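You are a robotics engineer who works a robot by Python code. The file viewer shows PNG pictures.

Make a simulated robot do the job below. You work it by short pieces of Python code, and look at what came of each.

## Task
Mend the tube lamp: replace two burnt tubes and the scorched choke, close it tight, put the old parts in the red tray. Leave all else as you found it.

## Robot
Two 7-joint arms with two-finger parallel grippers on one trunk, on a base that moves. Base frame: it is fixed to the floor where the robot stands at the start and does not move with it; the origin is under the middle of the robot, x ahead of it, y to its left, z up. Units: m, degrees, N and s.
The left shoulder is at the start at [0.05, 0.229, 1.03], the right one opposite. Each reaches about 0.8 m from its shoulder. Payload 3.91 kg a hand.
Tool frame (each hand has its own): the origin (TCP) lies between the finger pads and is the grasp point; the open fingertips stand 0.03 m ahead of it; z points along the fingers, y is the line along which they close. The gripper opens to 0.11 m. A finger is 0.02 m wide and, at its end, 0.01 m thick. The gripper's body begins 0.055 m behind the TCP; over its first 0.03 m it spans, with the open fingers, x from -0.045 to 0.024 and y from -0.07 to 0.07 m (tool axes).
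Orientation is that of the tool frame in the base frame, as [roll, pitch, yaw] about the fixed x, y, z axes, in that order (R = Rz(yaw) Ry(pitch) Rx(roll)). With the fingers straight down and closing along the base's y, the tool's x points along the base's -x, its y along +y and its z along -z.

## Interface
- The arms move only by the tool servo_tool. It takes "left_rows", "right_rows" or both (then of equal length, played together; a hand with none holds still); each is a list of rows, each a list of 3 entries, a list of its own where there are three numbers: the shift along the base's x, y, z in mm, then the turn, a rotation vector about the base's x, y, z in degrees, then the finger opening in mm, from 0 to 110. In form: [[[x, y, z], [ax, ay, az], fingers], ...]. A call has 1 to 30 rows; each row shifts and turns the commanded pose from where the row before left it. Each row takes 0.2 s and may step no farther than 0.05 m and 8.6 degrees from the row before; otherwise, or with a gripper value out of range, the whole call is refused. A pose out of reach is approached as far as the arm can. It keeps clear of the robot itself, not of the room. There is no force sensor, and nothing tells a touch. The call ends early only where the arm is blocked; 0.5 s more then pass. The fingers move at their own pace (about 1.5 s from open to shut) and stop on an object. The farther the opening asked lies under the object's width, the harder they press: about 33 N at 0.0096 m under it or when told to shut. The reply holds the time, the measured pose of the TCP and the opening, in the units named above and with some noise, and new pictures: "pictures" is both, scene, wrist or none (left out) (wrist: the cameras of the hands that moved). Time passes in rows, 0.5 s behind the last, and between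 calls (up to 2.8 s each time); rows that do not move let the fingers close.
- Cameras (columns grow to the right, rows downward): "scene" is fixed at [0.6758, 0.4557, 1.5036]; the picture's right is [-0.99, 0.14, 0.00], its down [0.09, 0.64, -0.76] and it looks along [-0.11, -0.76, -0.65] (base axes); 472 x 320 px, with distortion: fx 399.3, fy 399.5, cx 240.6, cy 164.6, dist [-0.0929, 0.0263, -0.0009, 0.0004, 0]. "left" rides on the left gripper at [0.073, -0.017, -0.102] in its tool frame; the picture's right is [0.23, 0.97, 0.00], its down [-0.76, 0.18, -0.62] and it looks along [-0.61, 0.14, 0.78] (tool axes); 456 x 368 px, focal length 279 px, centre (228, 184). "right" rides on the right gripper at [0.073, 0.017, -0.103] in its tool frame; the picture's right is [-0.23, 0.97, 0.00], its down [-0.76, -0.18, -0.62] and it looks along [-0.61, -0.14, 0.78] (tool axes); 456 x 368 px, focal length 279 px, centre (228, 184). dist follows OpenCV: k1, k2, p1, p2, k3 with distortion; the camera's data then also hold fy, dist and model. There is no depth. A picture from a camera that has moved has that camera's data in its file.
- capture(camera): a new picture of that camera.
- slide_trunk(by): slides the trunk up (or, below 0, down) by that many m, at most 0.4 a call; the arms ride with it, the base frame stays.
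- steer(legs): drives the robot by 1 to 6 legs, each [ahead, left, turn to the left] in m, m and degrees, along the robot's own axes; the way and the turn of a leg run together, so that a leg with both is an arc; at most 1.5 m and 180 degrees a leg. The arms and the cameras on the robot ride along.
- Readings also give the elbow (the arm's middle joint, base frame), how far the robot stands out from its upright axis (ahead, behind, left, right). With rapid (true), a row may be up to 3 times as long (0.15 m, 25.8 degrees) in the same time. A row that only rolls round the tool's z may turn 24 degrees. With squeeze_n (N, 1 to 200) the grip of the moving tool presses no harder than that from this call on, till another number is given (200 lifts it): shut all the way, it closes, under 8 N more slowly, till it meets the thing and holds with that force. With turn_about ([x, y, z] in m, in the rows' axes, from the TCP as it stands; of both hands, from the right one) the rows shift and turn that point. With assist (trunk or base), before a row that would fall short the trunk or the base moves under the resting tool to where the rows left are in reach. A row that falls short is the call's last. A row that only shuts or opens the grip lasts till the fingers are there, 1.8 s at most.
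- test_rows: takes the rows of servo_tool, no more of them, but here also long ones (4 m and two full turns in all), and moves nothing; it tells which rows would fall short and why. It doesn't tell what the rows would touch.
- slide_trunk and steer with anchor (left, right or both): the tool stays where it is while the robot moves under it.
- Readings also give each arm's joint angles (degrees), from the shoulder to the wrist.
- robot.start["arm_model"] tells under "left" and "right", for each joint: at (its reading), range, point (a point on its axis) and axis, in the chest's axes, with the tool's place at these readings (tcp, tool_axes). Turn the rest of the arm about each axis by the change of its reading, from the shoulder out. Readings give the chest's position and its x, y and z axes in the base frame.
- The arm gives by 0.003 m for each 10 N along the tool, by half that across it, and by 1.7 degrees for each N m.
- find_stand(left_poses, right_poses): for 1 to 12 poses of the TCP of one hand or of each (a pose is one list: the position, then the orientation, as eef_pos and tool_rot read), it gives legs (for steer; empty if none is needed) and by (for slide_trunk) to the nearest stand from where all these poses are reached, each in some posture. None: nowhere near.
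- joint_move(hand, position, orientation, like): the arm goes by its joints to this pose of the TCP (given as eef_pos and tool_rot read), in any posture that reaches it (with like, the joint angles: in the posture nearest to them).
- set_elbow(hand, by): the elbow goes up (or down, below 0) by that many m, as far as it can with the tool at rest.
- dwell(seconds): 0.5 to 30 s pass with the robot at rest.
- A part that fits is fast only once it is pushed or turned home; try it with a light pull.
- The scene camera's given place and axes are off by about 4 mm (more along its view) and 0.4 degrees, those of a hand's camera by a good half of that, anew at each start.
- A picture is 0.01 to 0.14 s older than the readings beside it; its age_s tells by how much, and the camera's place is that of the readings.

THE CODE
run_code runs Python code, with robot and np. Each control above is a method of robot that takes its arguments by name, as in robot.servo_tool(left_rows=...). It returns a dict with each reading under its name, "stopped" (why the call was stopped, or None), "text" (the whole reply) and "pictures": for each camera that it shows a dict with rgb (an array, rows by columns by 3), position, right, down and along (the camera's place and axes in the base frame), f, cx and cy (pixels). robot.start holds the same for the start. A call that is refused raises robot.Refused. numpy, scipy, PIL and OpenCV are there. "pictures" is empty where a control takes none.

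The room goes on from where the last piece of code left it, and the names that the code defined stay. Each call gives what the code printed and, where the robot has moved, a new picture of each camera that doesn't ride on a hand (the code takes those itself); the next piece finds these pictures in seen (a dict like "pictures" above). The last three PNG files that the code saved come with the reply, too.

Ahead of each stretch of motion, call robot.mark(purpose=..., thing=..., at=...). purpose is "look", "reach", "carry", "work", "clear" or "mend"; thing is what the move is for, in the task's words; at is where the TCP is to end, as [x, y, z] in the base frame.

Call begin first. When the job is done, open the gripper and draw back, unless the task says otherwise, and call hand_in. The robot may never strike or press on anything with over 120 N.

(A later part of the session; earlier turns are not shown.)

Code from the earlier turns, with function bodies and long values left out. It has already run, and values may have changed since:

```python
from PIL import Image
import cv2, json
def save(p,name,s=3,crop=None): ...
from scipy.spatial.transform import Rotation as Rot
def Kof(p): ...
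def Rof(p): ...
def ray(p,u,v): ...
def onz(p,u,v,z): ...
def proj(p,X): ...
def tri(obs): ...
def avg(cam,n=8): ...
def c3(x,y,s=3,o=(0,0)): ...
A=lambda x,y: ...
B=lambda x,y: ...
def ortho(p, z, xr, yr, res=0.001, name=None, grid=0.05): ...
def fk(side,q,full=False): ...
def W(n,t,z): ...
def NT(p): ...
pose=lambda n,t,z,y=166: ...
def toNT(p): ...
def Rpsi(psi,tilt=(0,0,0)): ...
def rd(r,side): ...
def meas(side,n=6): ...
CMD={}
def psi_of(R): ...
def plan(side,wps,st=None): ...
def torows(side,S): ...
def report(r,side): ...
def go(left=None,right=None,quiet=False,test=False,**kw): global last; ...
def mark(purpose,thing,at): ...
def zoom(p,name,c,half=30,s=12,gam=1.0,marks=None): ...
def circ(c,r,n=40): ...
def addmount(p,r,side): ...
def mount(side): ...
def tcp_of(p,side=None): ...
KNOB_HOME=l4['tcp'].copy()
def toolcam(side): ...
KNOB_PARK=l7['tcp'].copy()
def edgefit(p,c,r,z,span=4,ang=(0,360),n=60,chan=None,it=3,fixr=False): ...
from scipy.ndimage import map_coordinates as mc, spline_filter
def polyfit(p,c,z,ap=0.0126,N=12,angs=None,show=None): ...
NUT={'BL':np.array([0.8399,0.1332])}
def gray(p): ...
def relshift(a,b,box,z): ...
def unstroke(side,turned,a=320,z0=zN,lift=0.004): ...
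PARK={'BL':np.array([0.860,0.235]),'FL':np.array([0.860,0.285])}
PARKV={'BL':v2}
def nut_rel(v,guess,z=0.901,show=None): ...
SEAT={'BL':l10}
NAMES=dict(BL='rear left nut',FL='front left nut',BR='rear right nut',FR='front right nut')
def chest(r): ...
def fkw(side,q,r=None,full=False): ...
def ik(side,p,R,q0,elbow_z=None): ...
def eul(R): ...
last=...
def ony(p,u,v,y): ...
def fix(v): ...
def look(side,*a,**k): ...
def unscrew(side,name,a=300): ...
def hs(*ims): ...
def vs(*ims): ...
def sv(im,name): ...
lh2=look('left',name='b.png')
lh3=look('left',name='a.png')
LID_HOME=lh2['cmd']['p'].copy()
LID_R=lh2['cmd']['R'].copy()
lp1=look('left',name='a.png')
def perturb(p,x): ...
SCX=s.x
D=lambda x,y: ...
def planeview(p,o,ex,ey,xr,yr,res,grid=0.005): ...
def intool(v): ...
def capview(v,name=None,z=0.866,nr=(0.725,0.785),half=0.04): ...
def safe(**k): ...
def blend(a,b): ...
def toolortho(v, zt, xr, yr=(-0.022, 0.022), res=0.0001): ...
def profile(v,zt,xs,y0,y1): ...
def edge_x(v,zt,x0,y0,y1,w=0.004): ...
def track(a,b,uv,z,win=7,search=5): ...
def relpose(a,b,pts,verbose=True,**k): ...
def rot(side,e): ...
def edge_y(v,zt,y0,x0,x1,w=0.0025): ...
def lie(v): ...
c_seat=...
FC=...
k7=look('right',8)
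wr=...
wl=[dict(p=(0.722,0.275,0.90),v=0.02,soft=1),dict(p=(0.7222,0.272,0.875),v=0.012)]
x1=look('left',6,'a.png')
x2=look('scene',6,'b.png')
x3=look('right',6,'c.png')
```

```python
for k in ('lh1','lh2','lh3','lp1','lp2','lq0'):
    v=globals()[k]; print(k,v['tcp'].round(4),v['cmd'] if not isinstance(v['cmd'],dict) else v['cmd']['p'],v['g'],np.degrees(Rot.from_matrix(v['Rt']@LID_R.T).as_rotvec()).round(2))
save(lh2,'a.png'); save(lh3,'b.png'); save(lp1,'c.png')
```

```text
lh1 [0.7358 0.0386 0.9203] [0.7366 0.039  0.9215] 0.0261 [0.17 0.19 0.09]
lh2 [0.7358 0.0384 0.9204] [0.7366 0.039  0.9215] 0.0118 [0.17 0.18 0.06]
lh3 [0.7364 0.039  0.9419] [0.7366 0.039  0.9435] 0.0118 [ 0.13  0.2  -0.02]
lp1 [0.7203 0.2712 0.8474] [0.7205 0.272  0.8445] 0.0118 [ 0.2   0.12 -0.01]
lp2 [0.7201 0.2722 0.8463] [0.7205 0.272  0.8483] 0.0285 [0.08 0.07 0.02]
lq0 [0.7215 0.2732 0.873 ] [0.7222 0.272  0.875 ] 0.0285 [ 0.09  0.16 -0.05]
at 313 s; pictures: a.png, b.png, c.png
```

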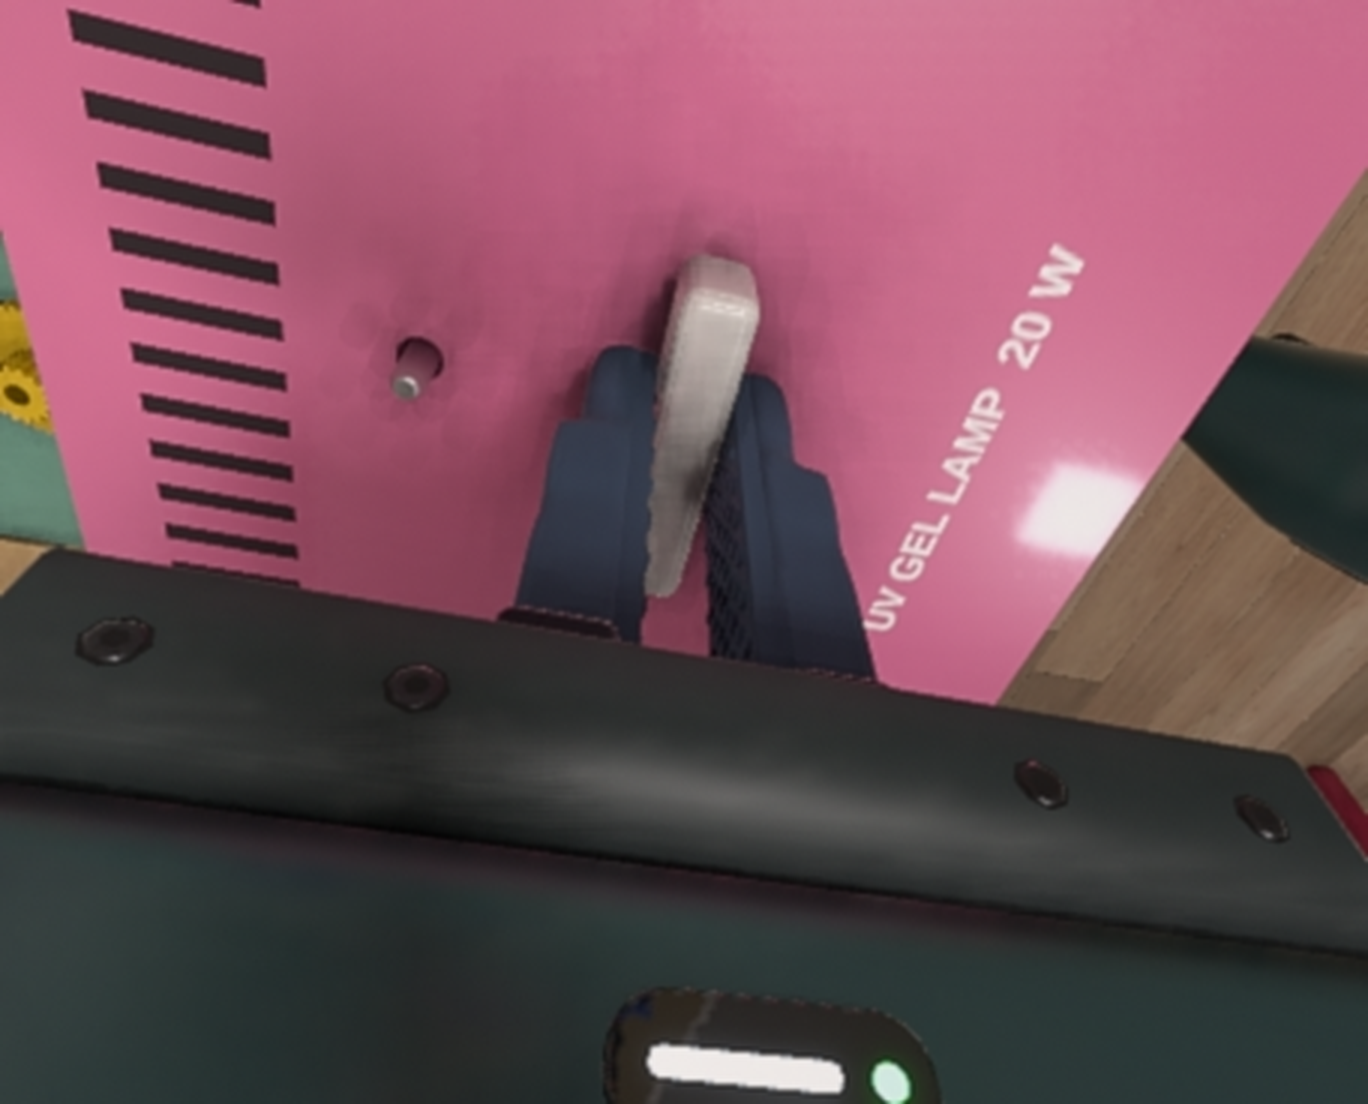

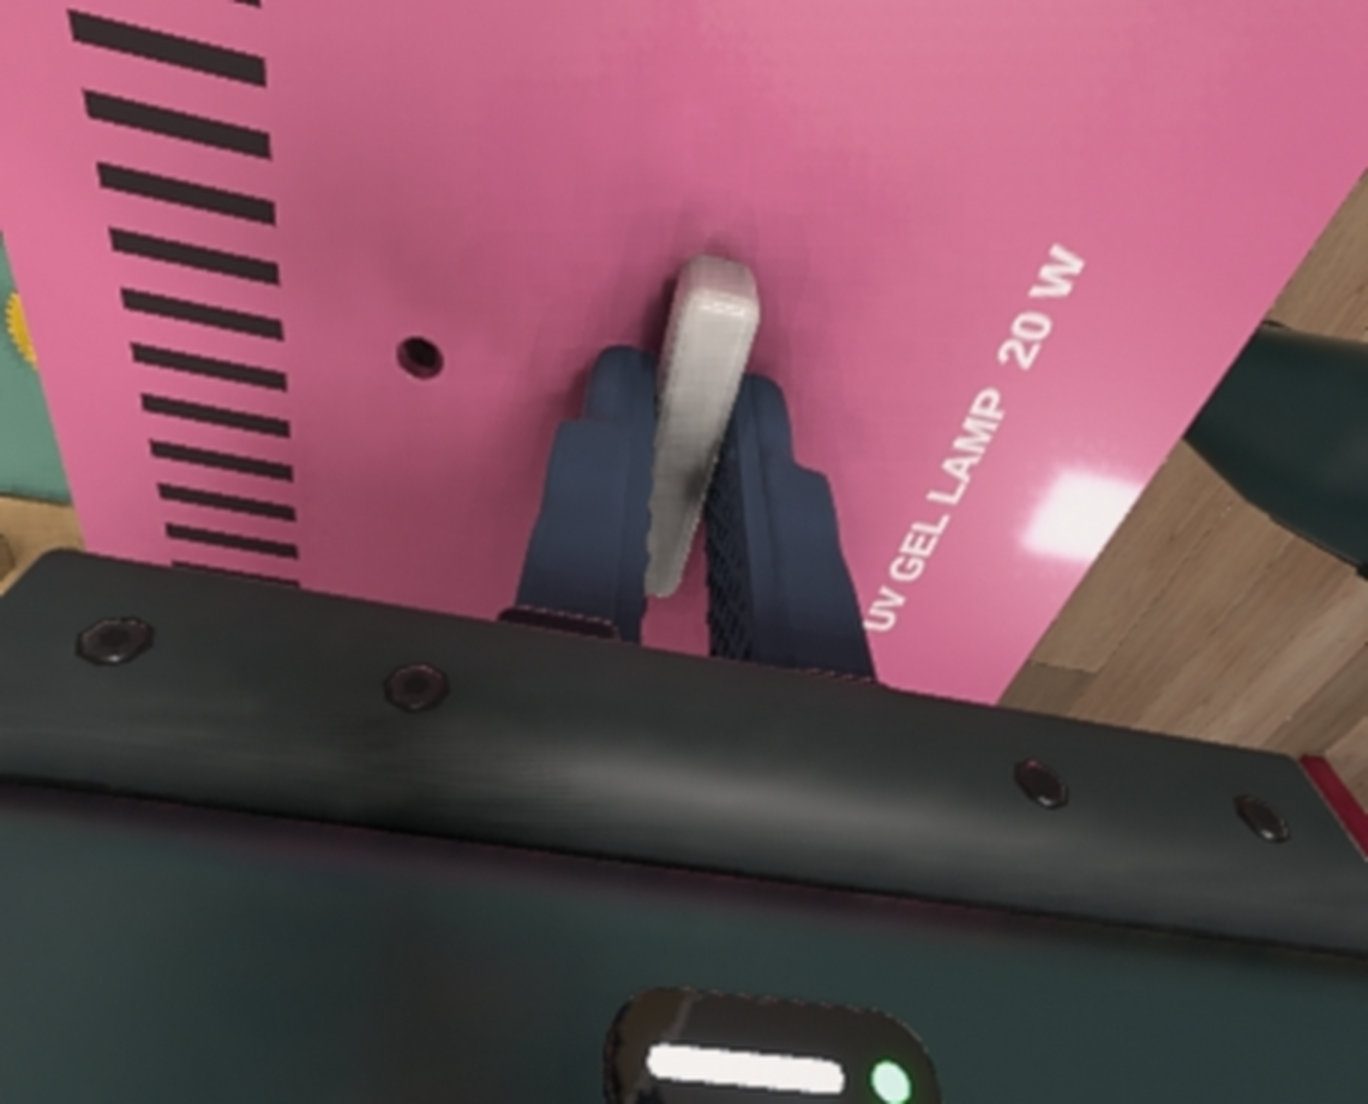

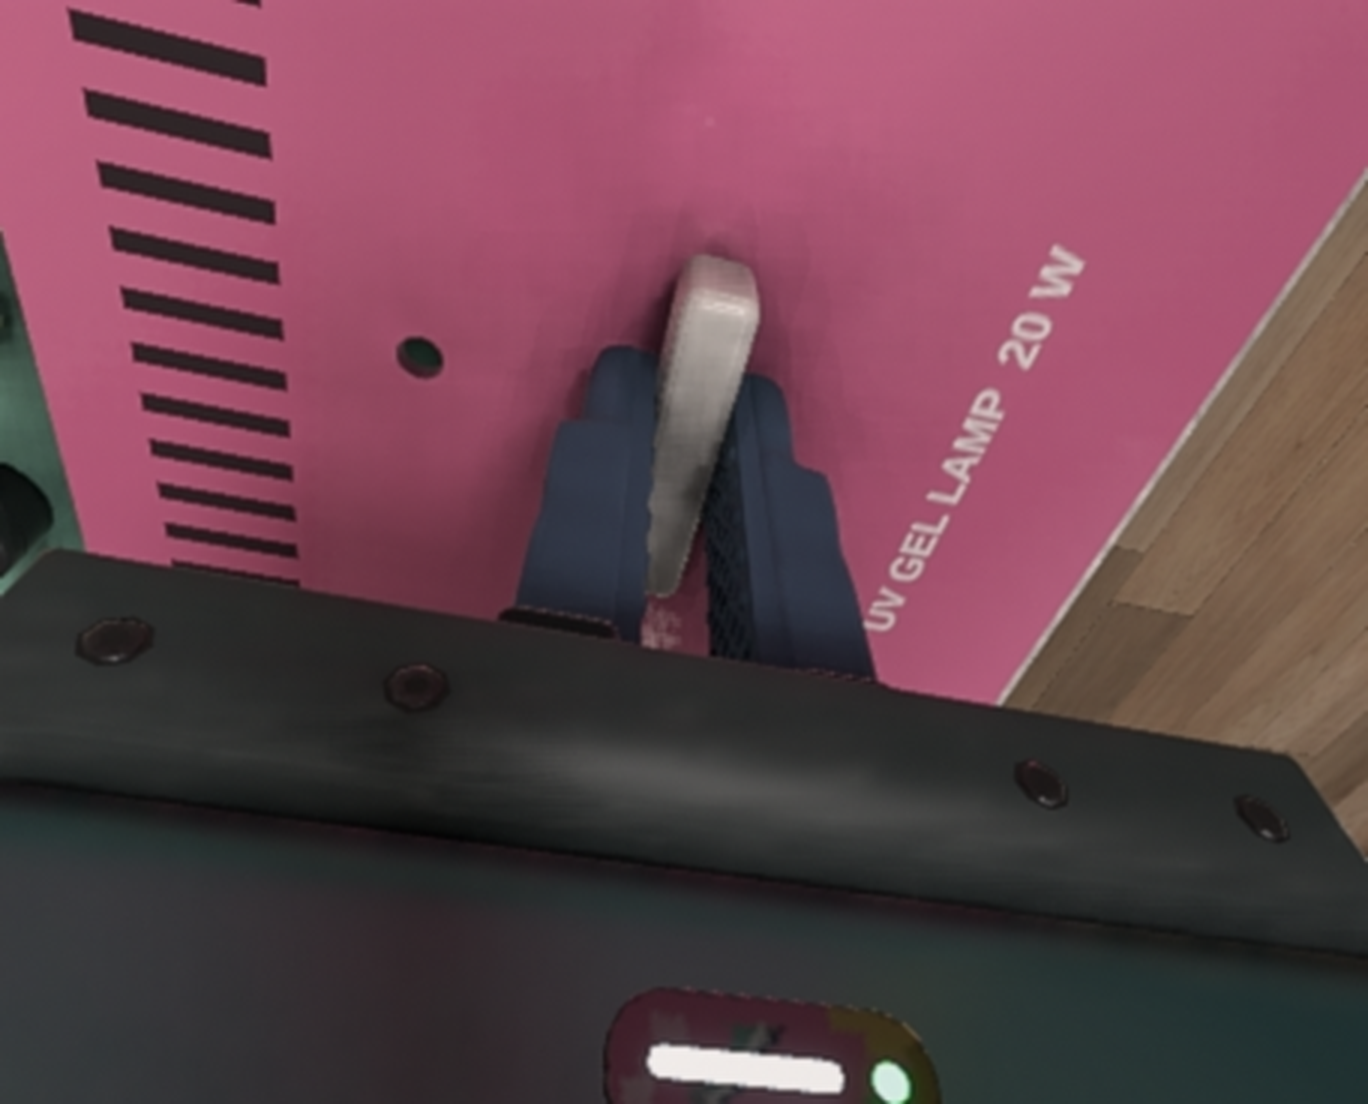

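```python
LIDPTS=[(420,358),(1068,262),(1020,350),(985,405),(925,535),(885,610),(268,148),(275,215),(280,330),(288,428),(105,178),(130,300),(152,403),(168,495),(95,105)]
zl=lp1['tcp'][2]-0.0335
d,dr=relpose(lp1,x1,[(u,v,zl) for u,v in LIDPTS])
print('grip pose now would be at reading',(x1['tcp']-d).round(4))
print(last['left_joints'] if 'left_joints' in last else [k for k in last.keys()])
```

```text
rel: n 14 rms px 0.06 dTCP mm [-0.92  0.82 25.28] drot [-0.08  0.01 -0.07] corr [-2.17 -1.17 -0.31  0.03 -0.02 -0.03]
grip pose now would be at reading [0.7224 0.2723 0.8477]
['stopped', 'text', 'time_s', 'left_eef_pos', 'left_tool_rot', 'left_grip_width', 'left_joint angles', 'left_elbow', 'right_eef_pos', 'right_tool_rot', 'right_grip_width', 'right_joint angles', 'right_elbow', "left joints allow a turn about the tool's z of", "right joints allow a turn about the tool's z of", 'trunk travel left (down, up)', 'robot x, y, heading', 'stands out', 'chest position', 'chest axes', 'pictures']
at 313 s; pictures: none, as the robot has not moved
```

```python
mark('reach','lid of the lamp',(0.7224,0.2723,0.848))
w=[dict(p=(0.7228,0.2714,0.8502),g=22,v=0.013),dict(n=1),dict(g=0,gnow=1,n=1),dict(n=1)]
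safe(left=w); go(left=w)
lr1=look('left',6,'a.png')
d,dr=relpose(lp1,lr1,[(u,v,zl) for u,v in LIDPTS])
print(np.abs(np.asarray(lr1['rgb'],float)-lp1['rgb'])[:180,30:380].mean())
```

```text
5 rows; every row is in reach
left t=314.1 p=[0.7224 0.2713 0.8474] err_mm=[-0.4 -0.1 -2.8] psi=89.5 rerr=[ 0.2  0.2 -0. ] g=11.3 q=[82.4, 54.3, -100.8, 100.2, -97.6, 74.4, -43.0] ch=1.1518 
  view 125 left tcp=[0.7231 0.2711 0.8484] err=[ 0.3 -0.3 -1.8] psi=89.5 rerr=[ 0.23  0.2  -0.07] g=11.3
  rel: n 15 rms px 0.04 dTCP mm [-0.02  0.14  1.02] drot [ 0.02  0.06 -0.04] corr [-2.86  0.32  0.   -0.   -0.02  0.02]
3.8391089065255724
at 314 s; pictures: scene, a.png
```

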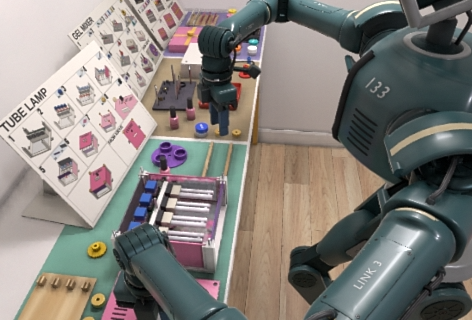

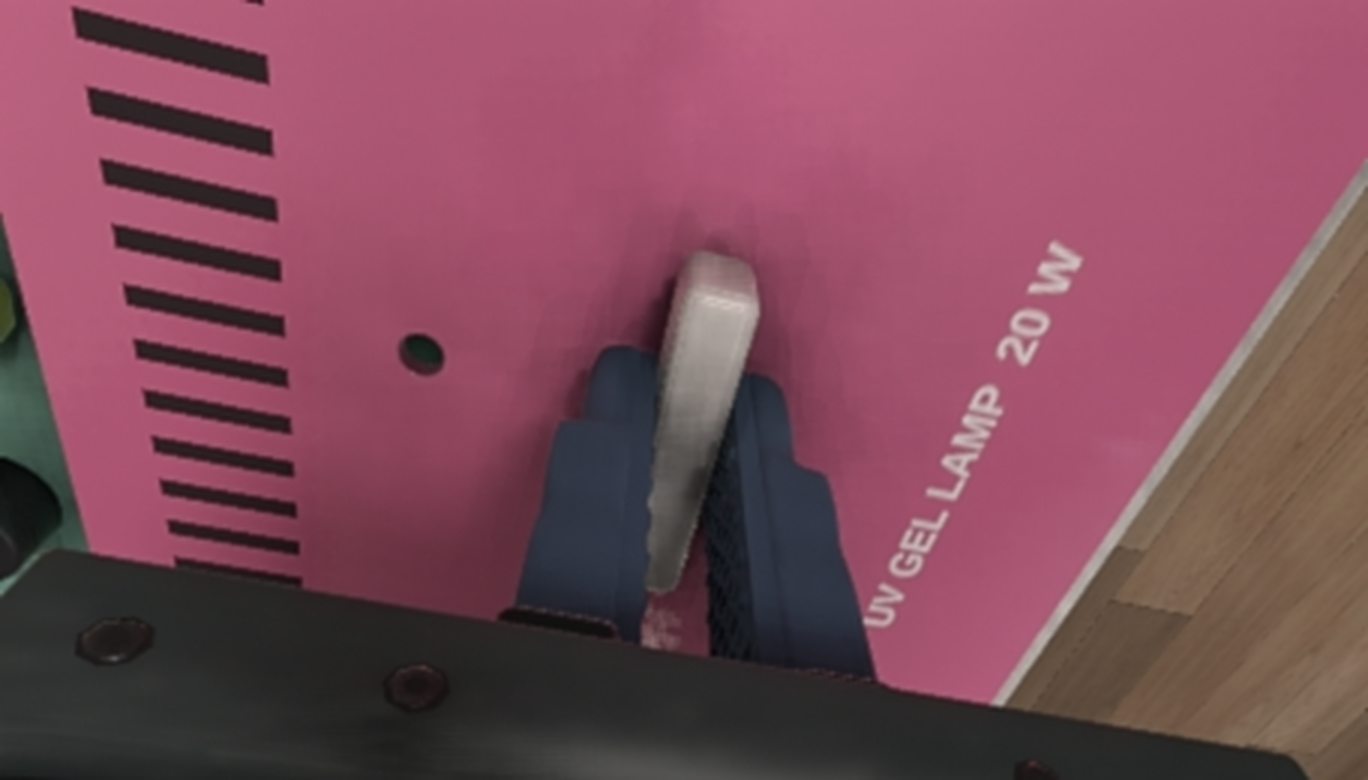

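```python
mark('carry','lid of the lamp',(0.7360,0.0386,0.9214))
w=[dict(d=(0,0,0.012),v=0.012),dict(p=(0.7228,0.2714,0.958),v=0.032,soft=1),dict(p=(0.7366,0.055,0.958),v=0.036),dict(p=(0.7364,0.0388,0.952),n=1),dict(p=(0.7364,0.0388,0.9445),n=1)]
safe(left=w); go(left=w)
lr2=look('left',8,'a.png')
d,dr=relpose(lr1,dict(lr2,position=lr1['position'],right=lr1['right'],down=lr1['down'],along=lr1['along'],tcp=lr1['tcp'],Rt=lr1['Rt']),[(u,v,zl) for u,v in LIDPTS])
rr2=look('right',8,'b.png'); sc2=look('scene',8,'c.png',6,(110,150,270,300))
print(lh3['tcp'],lh2['tcp'])
```

```text
13 rows; every row is in reach
left t=317.1 p=[0.7357 0.0386 0.9421] err_mm=[-0.7 -0.2 -2.4] psi=89.6 rerr=[0.2 0.2 0.1] g=11.3 q=[91.2, 19.4, -95.2, 90.2, -88.8, 85.4, -19.8] ch=1.1539 
  view 126 left tcp=[0.7343 0.0393 0.9429] err=[-2.1  0.5 -1.6] psi=89.6 rerr=[0.23 0.22 0.07] g=11.3
  rel: n 15 rms px 0.02 dTCP mm [ 0.02 -0.01  0.01] drot [ 0.   -0.02  0.03] corr [ 0.03 -0.    0.01  0.   -0.02  0.03]
  view 127 right tcp=[ 0.6736 -0.1699  0.9706] err=[1.6 0.1 0.6] psi=31.8 rerr=[ 0.25 -0.01 -0.2 ] g=42.1
[0.7364 0.039  0.9419] [0.7358 0.0384 0.9204]
at 317 s; pictures: scene, a.png, b.png, c.png
```

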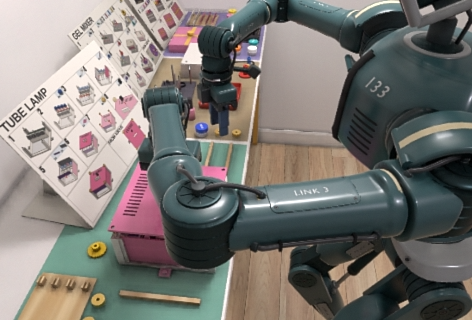

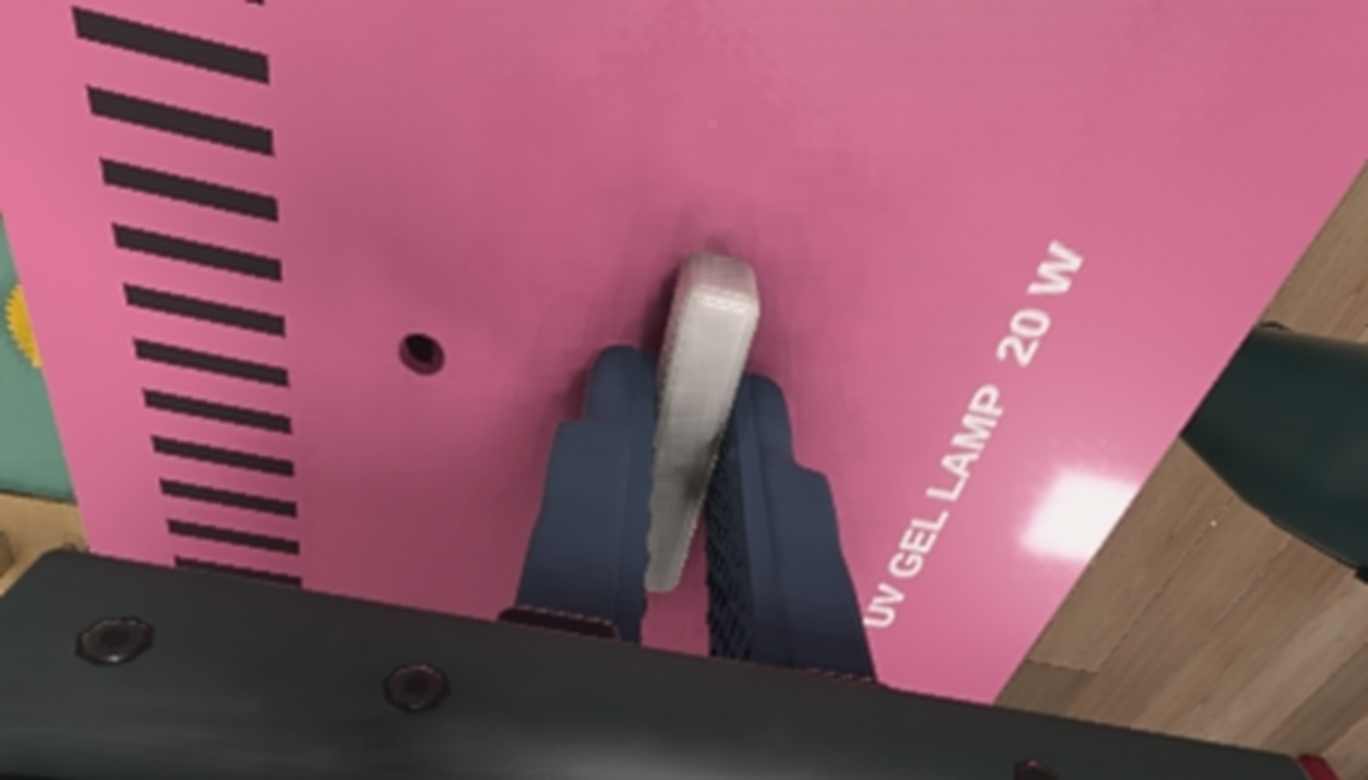

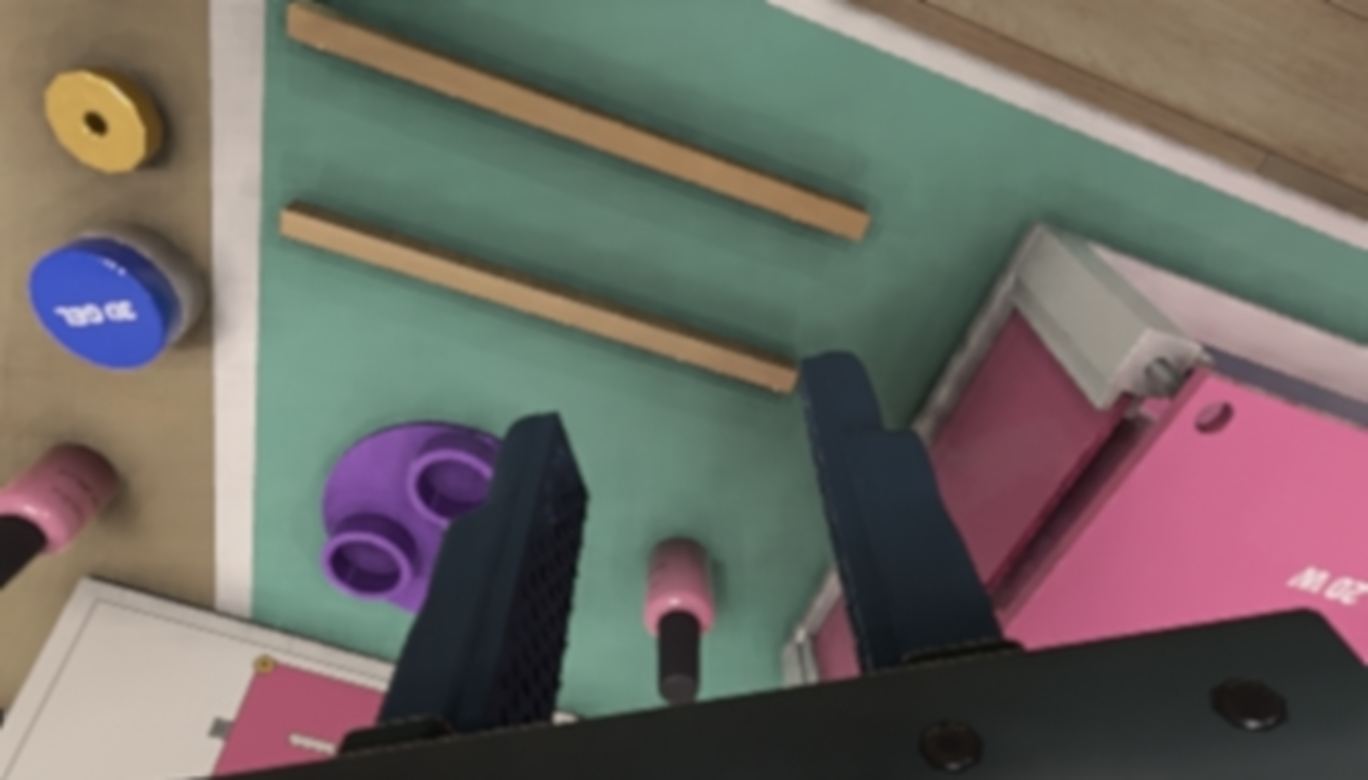

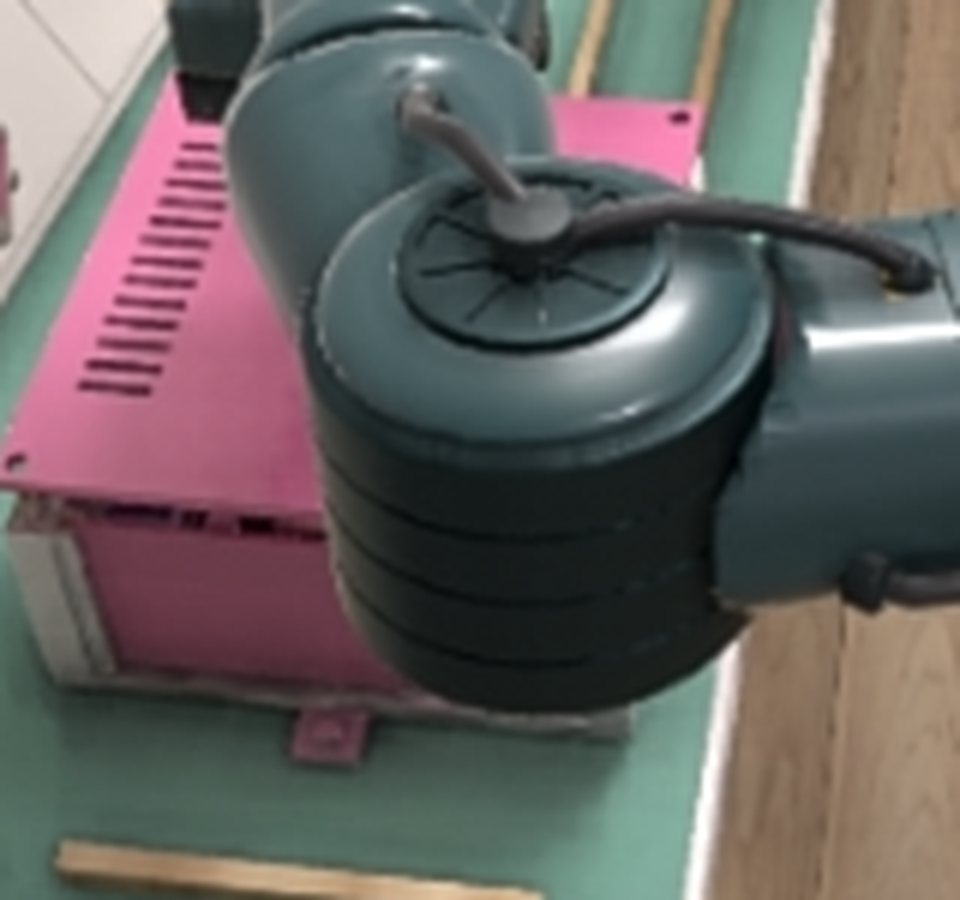

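```python
a1=zoom(rr2,None,c3(1185,395),22,16); a2=zoom(x3,None,c3(1185,395),22,16)
Image.fromarray(hs(a1,a2)).save('a.png')
b1=zoom(lh3,None,(30,140),45,7); b2=zoom(lr2,None,(30,140),45,7)
Image.fromarray(hs(b1,b2)).save('b.png')
b1=zoom(lh3,None,c3(420,358),14,22,gam=0.6); b2=zoom(lr2,None,c3(420,358),14,22,gam=0.6)
Image.fromarray(hs(b1,b2)).save('c.png')
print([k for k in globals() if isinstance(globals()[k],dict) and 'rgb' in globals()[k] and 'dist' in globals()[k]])
```

```text
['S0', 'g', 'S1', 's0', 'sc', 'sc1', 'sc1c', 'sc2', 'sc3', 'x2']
at 317 s; pictures: a.png, b.png, c.png
```

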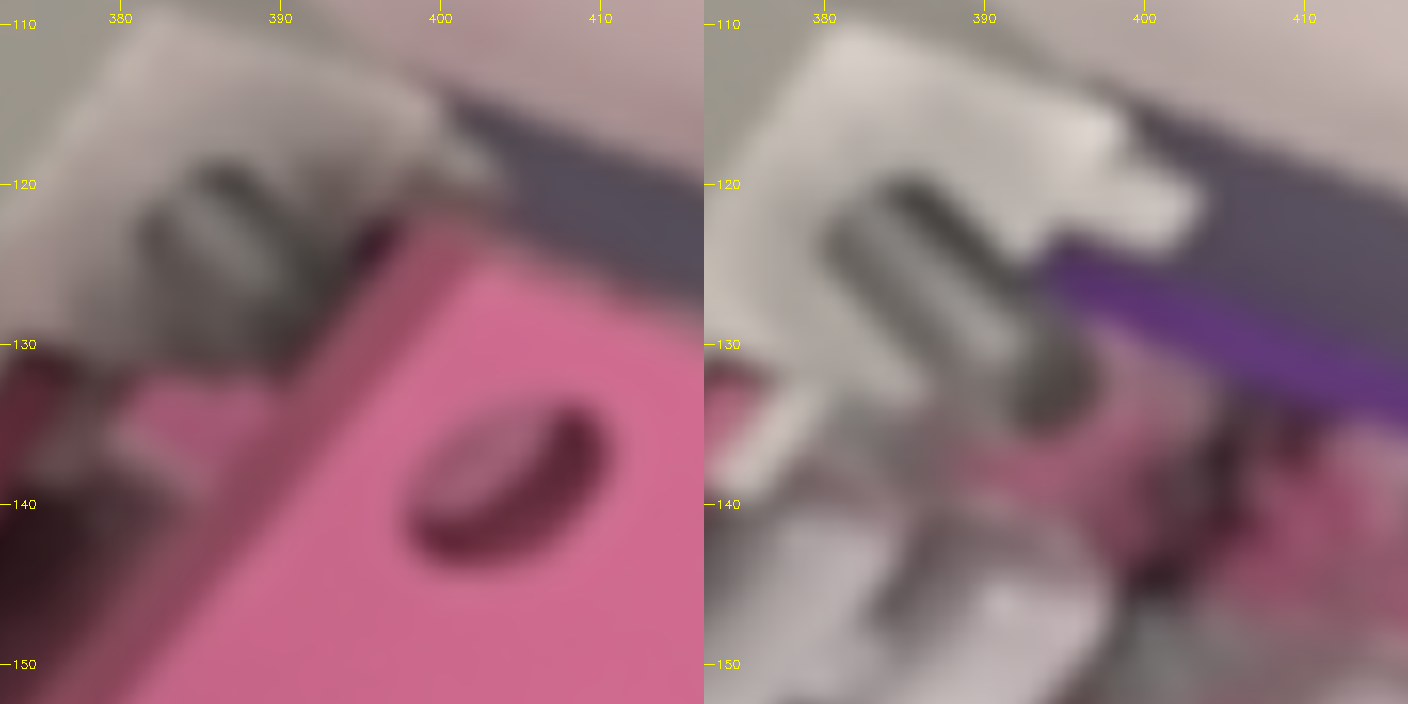

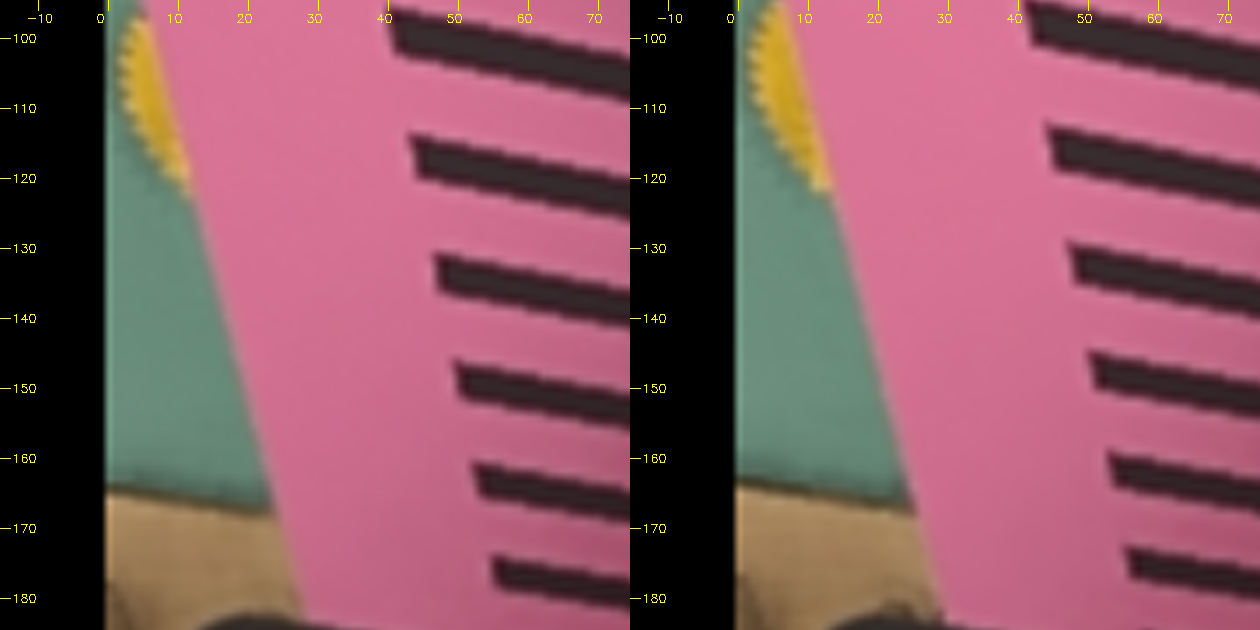

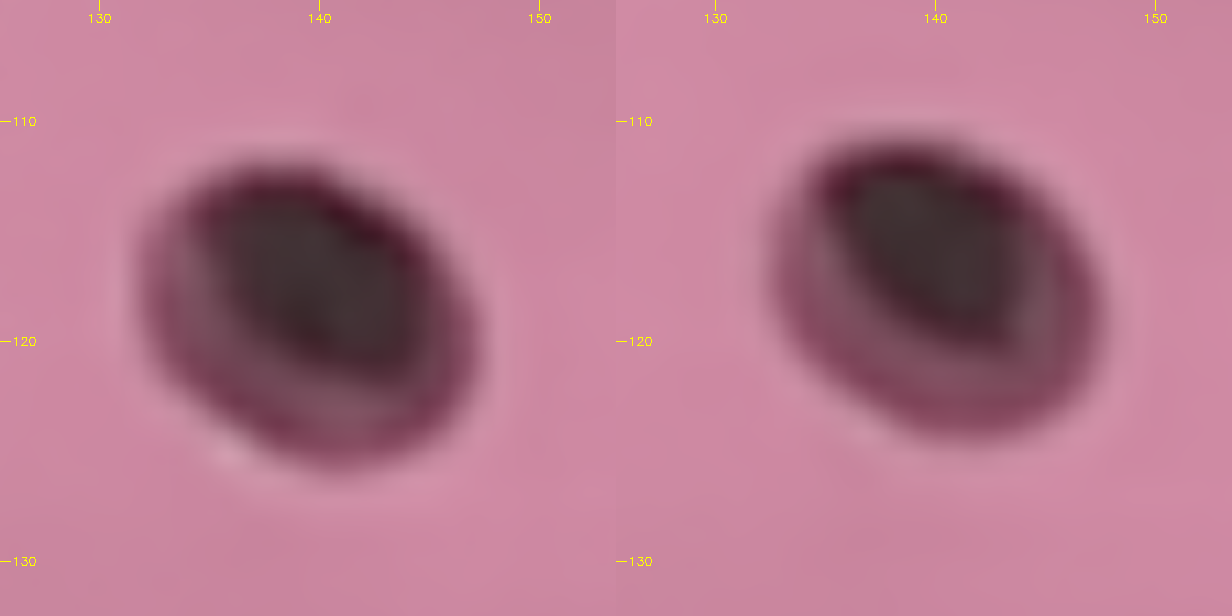

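```python
for zh in (0.908,0.9085,0.909): print('hole',onz(rr2,404.2,138.7,zh).round(4))
for zs in (0.898,0.899,0.900): print('stud top',onz(rr2,394.6,131.7,zs).round(4))
for zs in (0.883,0.884): print('stud base',onz(rr2,384.2,122.4,zs).round(4))
for uv,z,wn in (((5,108),0.805,3),((10,165),0.805,5),((410,114),0.6,7),((440,180),0.6,6),((355,222),0.0,5)):
    try:
        X,u,s=track(lh3,dict(lr2,position=lh3['position']+np.array([0,0,.001]),right=lh3['right'],down=lh3['down'],along=lh3['along']),uv,z,win=wn,search=3)
        print(uv,(u-proj(dict(lh3,position=lh3['position']+np.array([0,0,.001])),X)[0]).round(2),round(s,3))
    except Exception as e: print(e)
```

```text
hole [ 0.649  -0.0538  0.908 ]
hole [ 0.6489 -0.0542  0.9085]
hole [ 0.6487 -0.0547  0.909 ]
stud top [ 0.6497 -0.0554  0.898 ]
stud top [ 0.6494 -0.0562  0.899 ]
stud top [ 0.6491 -0.057   0.9   ]
stud base [ 0.6501 -0.0559  0.883 ]
stud base [ 0.6498 -0.0566  0.884 ]
(5, 108) [-0.9  -3.54] 0.99
(10, 165) [2.   0.03] 0.993
(410, 114) [-0.92 -0.19] 0.999
(440, 180) [0.04 1.15] 0.998
(355, 222) [0.26 0.08] 0.995
at 317 s; pictures: none, as the robot has not moved
```

```python
# lid edges in rr2: sample profiles across the right edge
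img=np.asarray(rr2['rgb'],float)
def prof(p0,p1,n=61):
    s=np.linspace(0,1,n); u=p0[0]+(p1[0]-p0[0])*s; v=p0[1]+(p1[1]-p0[1])*s
    return u,v,np.stack([mc(img[...,j],[v,u],order=3) for j in range(3)],1)
o1=ortho(rr2,0.9085,(0.63,0.69),(-0.08,-0.03),0.0001,None,0.01)
o2=ortho(rr2,0.9045,(0.63,0.69),(-0.08,-0.03),0.0001,None,0.01)
x3c=dict(rr2,rgb=cv2.warpAffine(np.asarray(x3['rgb'],np.float32),np.float32([[1,0,0.4],[0,1,-0.6]]),(456,368),flags=cv2.INTER_CUBIC))
o3=ortho(x3c,0.883,(0.63,0.69),(-0.08,-0.03),0.0001,None,0.01)
Image.fromarray(hs(o1,o2,o3)).save('a.png')
save(SEAT['FR'],'b.png')
```

```text
at 317 s; pictures: a.png, b.png
```

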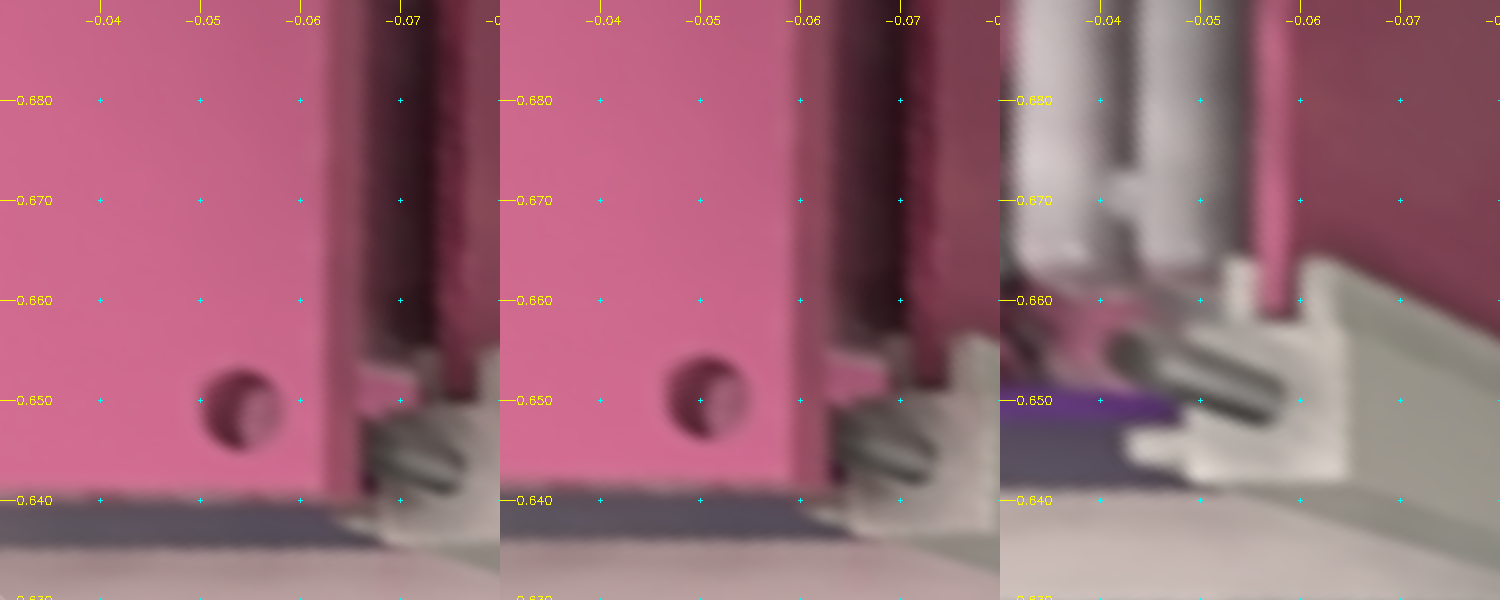

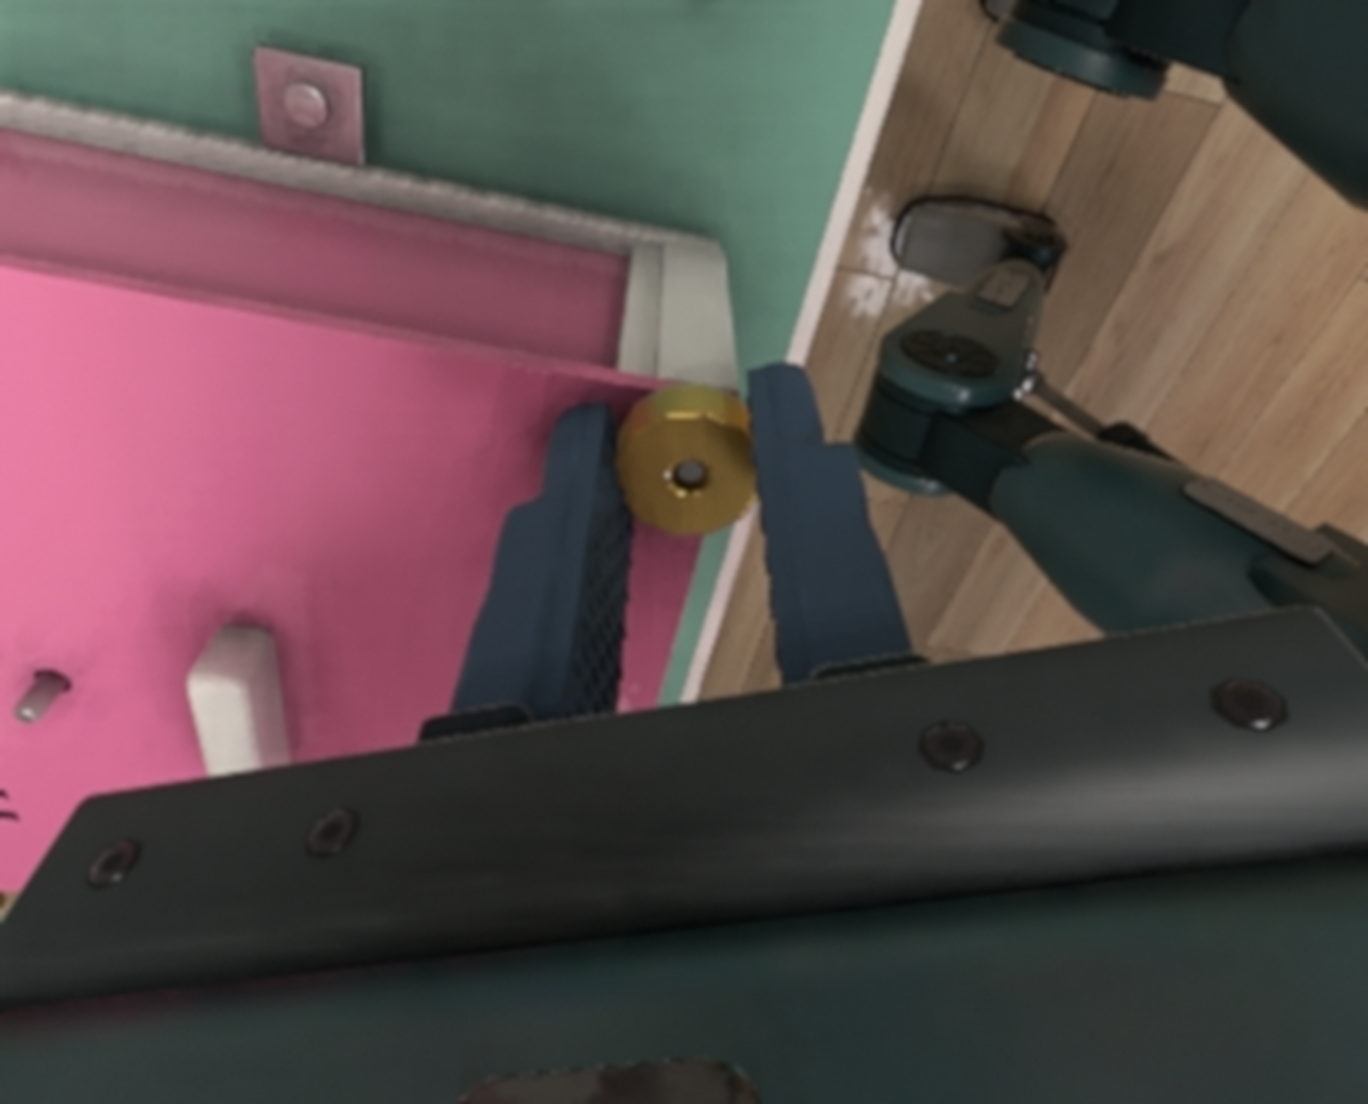

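```python
s_now=perturb(look('scene',16,'c.png',6,(110,150,270,300)),SCX); s_old=perturb(x2,SCX)
ims=[]
for (n0,t0) in ((0.650,-0.0563),(0.840,0.1338)):
    r1=ortho(s_now,0.9085,(n0-0.02,n0+0.02),(t0-0.02,t0+0.02),0.0001,None,0.01)
    r2=ortho(s_old,0.883,(n0-0.02,n0+0.02),(t0-0.02,t0+0.02),0.0001,None,0.01)
    r3=ortho(s_now,0.883,(n0-0.02,n0+0.02),(t0-0.02,t0+0.02),0.0001,None,0.01)
    ims.append(hs(r1,r2,r3))
Image.fromarray(np.vstack(ims)).save('a.png')
r1=ortho(lh2,0.887,(0.77,0.795),(0.026,0.051),0.00005,None,0.005); r2=ortho(lh2,0.900,(0.77,0.795),(0.026,0.051),0.00005,None,0.005)
Image.fromarray(hs(r1,r2)).save('b.png')
```

```text
Traceback (most recent call last):
  File "code112", line 8, in <module>
    Image.fromarray(np.vstack(ims)).save('a.png')
                    ~~~~~~~~~^^^^^
ValueError: all the input array dimensions except for the concatenation axis must match exactly, but along dimension 1, the array at index 0 has size 1203 and the array at index 1 has size 1200
at 317 s; pictures: c.png
```

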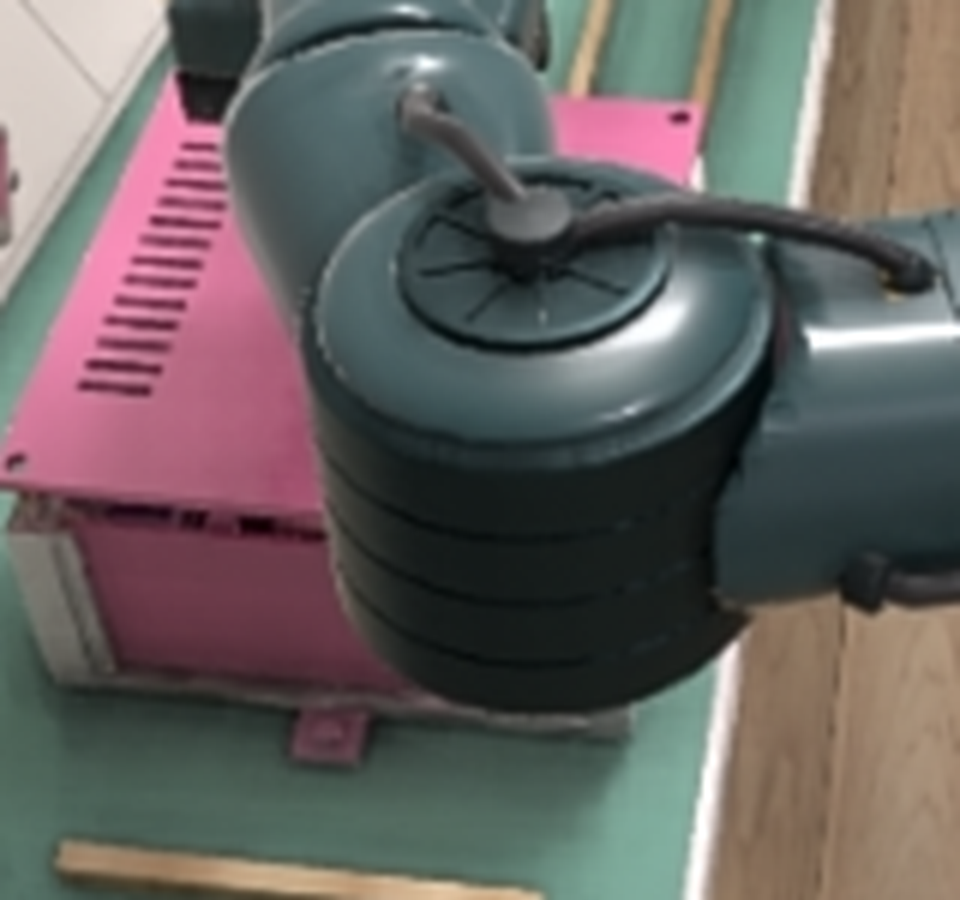

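```python
Image.fromarray(np.vstack([i[:400,:1200] for i in ims])).save('a.png')
r1=ortho(lh2,0.887,(0.77,0.795),(0.026,0.051),0.00005,None,0.005); r2=ortho(lh2,0.900,(0.77,0.795),(0.026,0.051),0.00005,None,0.005)
Image.fromarray(hs(r1,r2)).save('b.png')
```

```text
at 317 s; pictures: a.png, b.png
```

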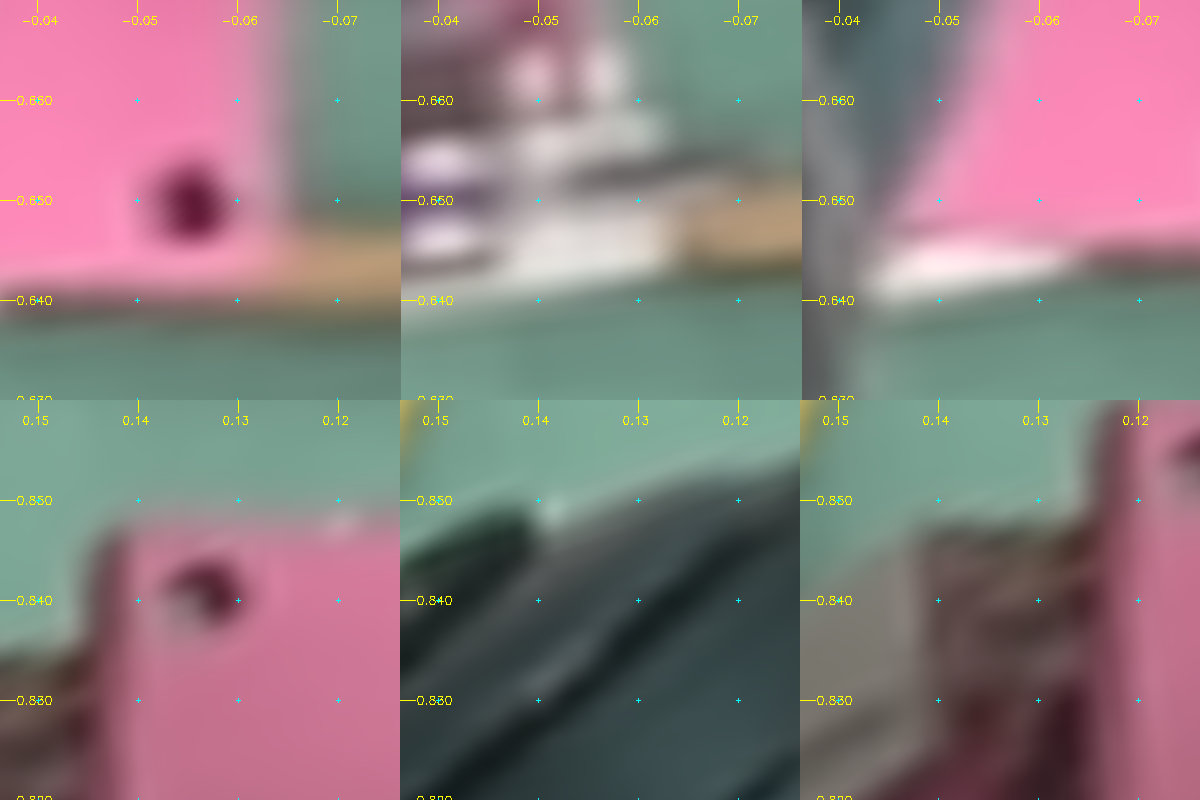

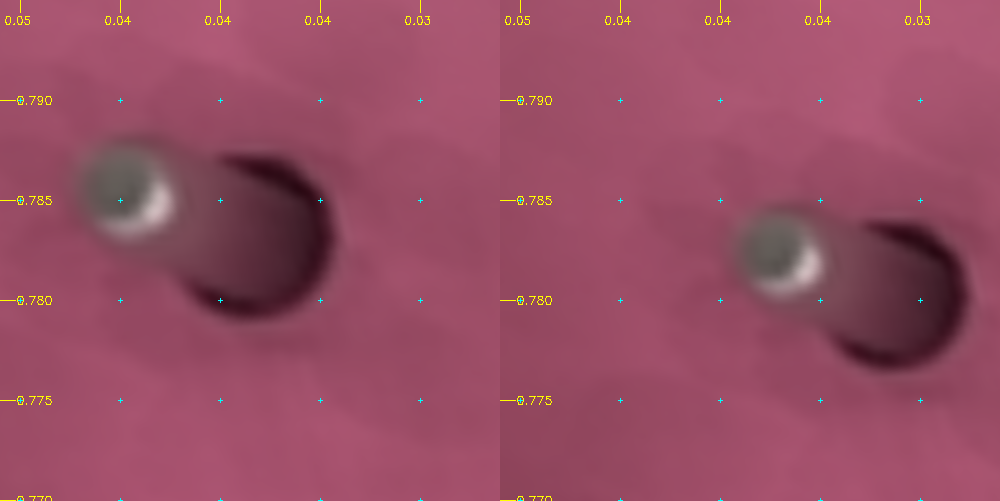

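```python
w=[dict(p=(0.7372,0.0383,0.9415),n=1),dict(p=(0.7372,0.0383,0.9335),n=3)]
go(left=w)
lr3=look('left',8,'a.png'); rr3=look('right',8,'b.png')
a1=zoom(rr3,None,c3(1185,395),22,16); a2=zoom(lr3,None,c3(420,358),22,16)
Image.fromarray(hs(a1,a2)).save('c.png')
```

```text
left t=318.3 p=[0.7369 0.038  0.9307] err_mm=[-0.3 -0.3 -2.8] psi=89.5 rerr=[ 0.2  0.2 -0. ] g=11.3 q=[90.1, 19.1, -95.9, 89.6, -89.8, 84.4, -20.1] ch=1.1539 
  view 130 left tcp=[0.7374 0.0374 0.9315] err=[ 0.2 -0.9 -2. ] psi=89.5 rerr=[ 0.16  0.23 -0.08] g=11.3
  view 131 right tcp=[ 0.6737 -0.1701  0.9706] err=[ 1.7 -0.1  0.6] psi=31.8 rerr=[ 0.26 -0.   -0.21] g=42.1
at 318 s; pictures: scene, a.png, b.png, c.png
```

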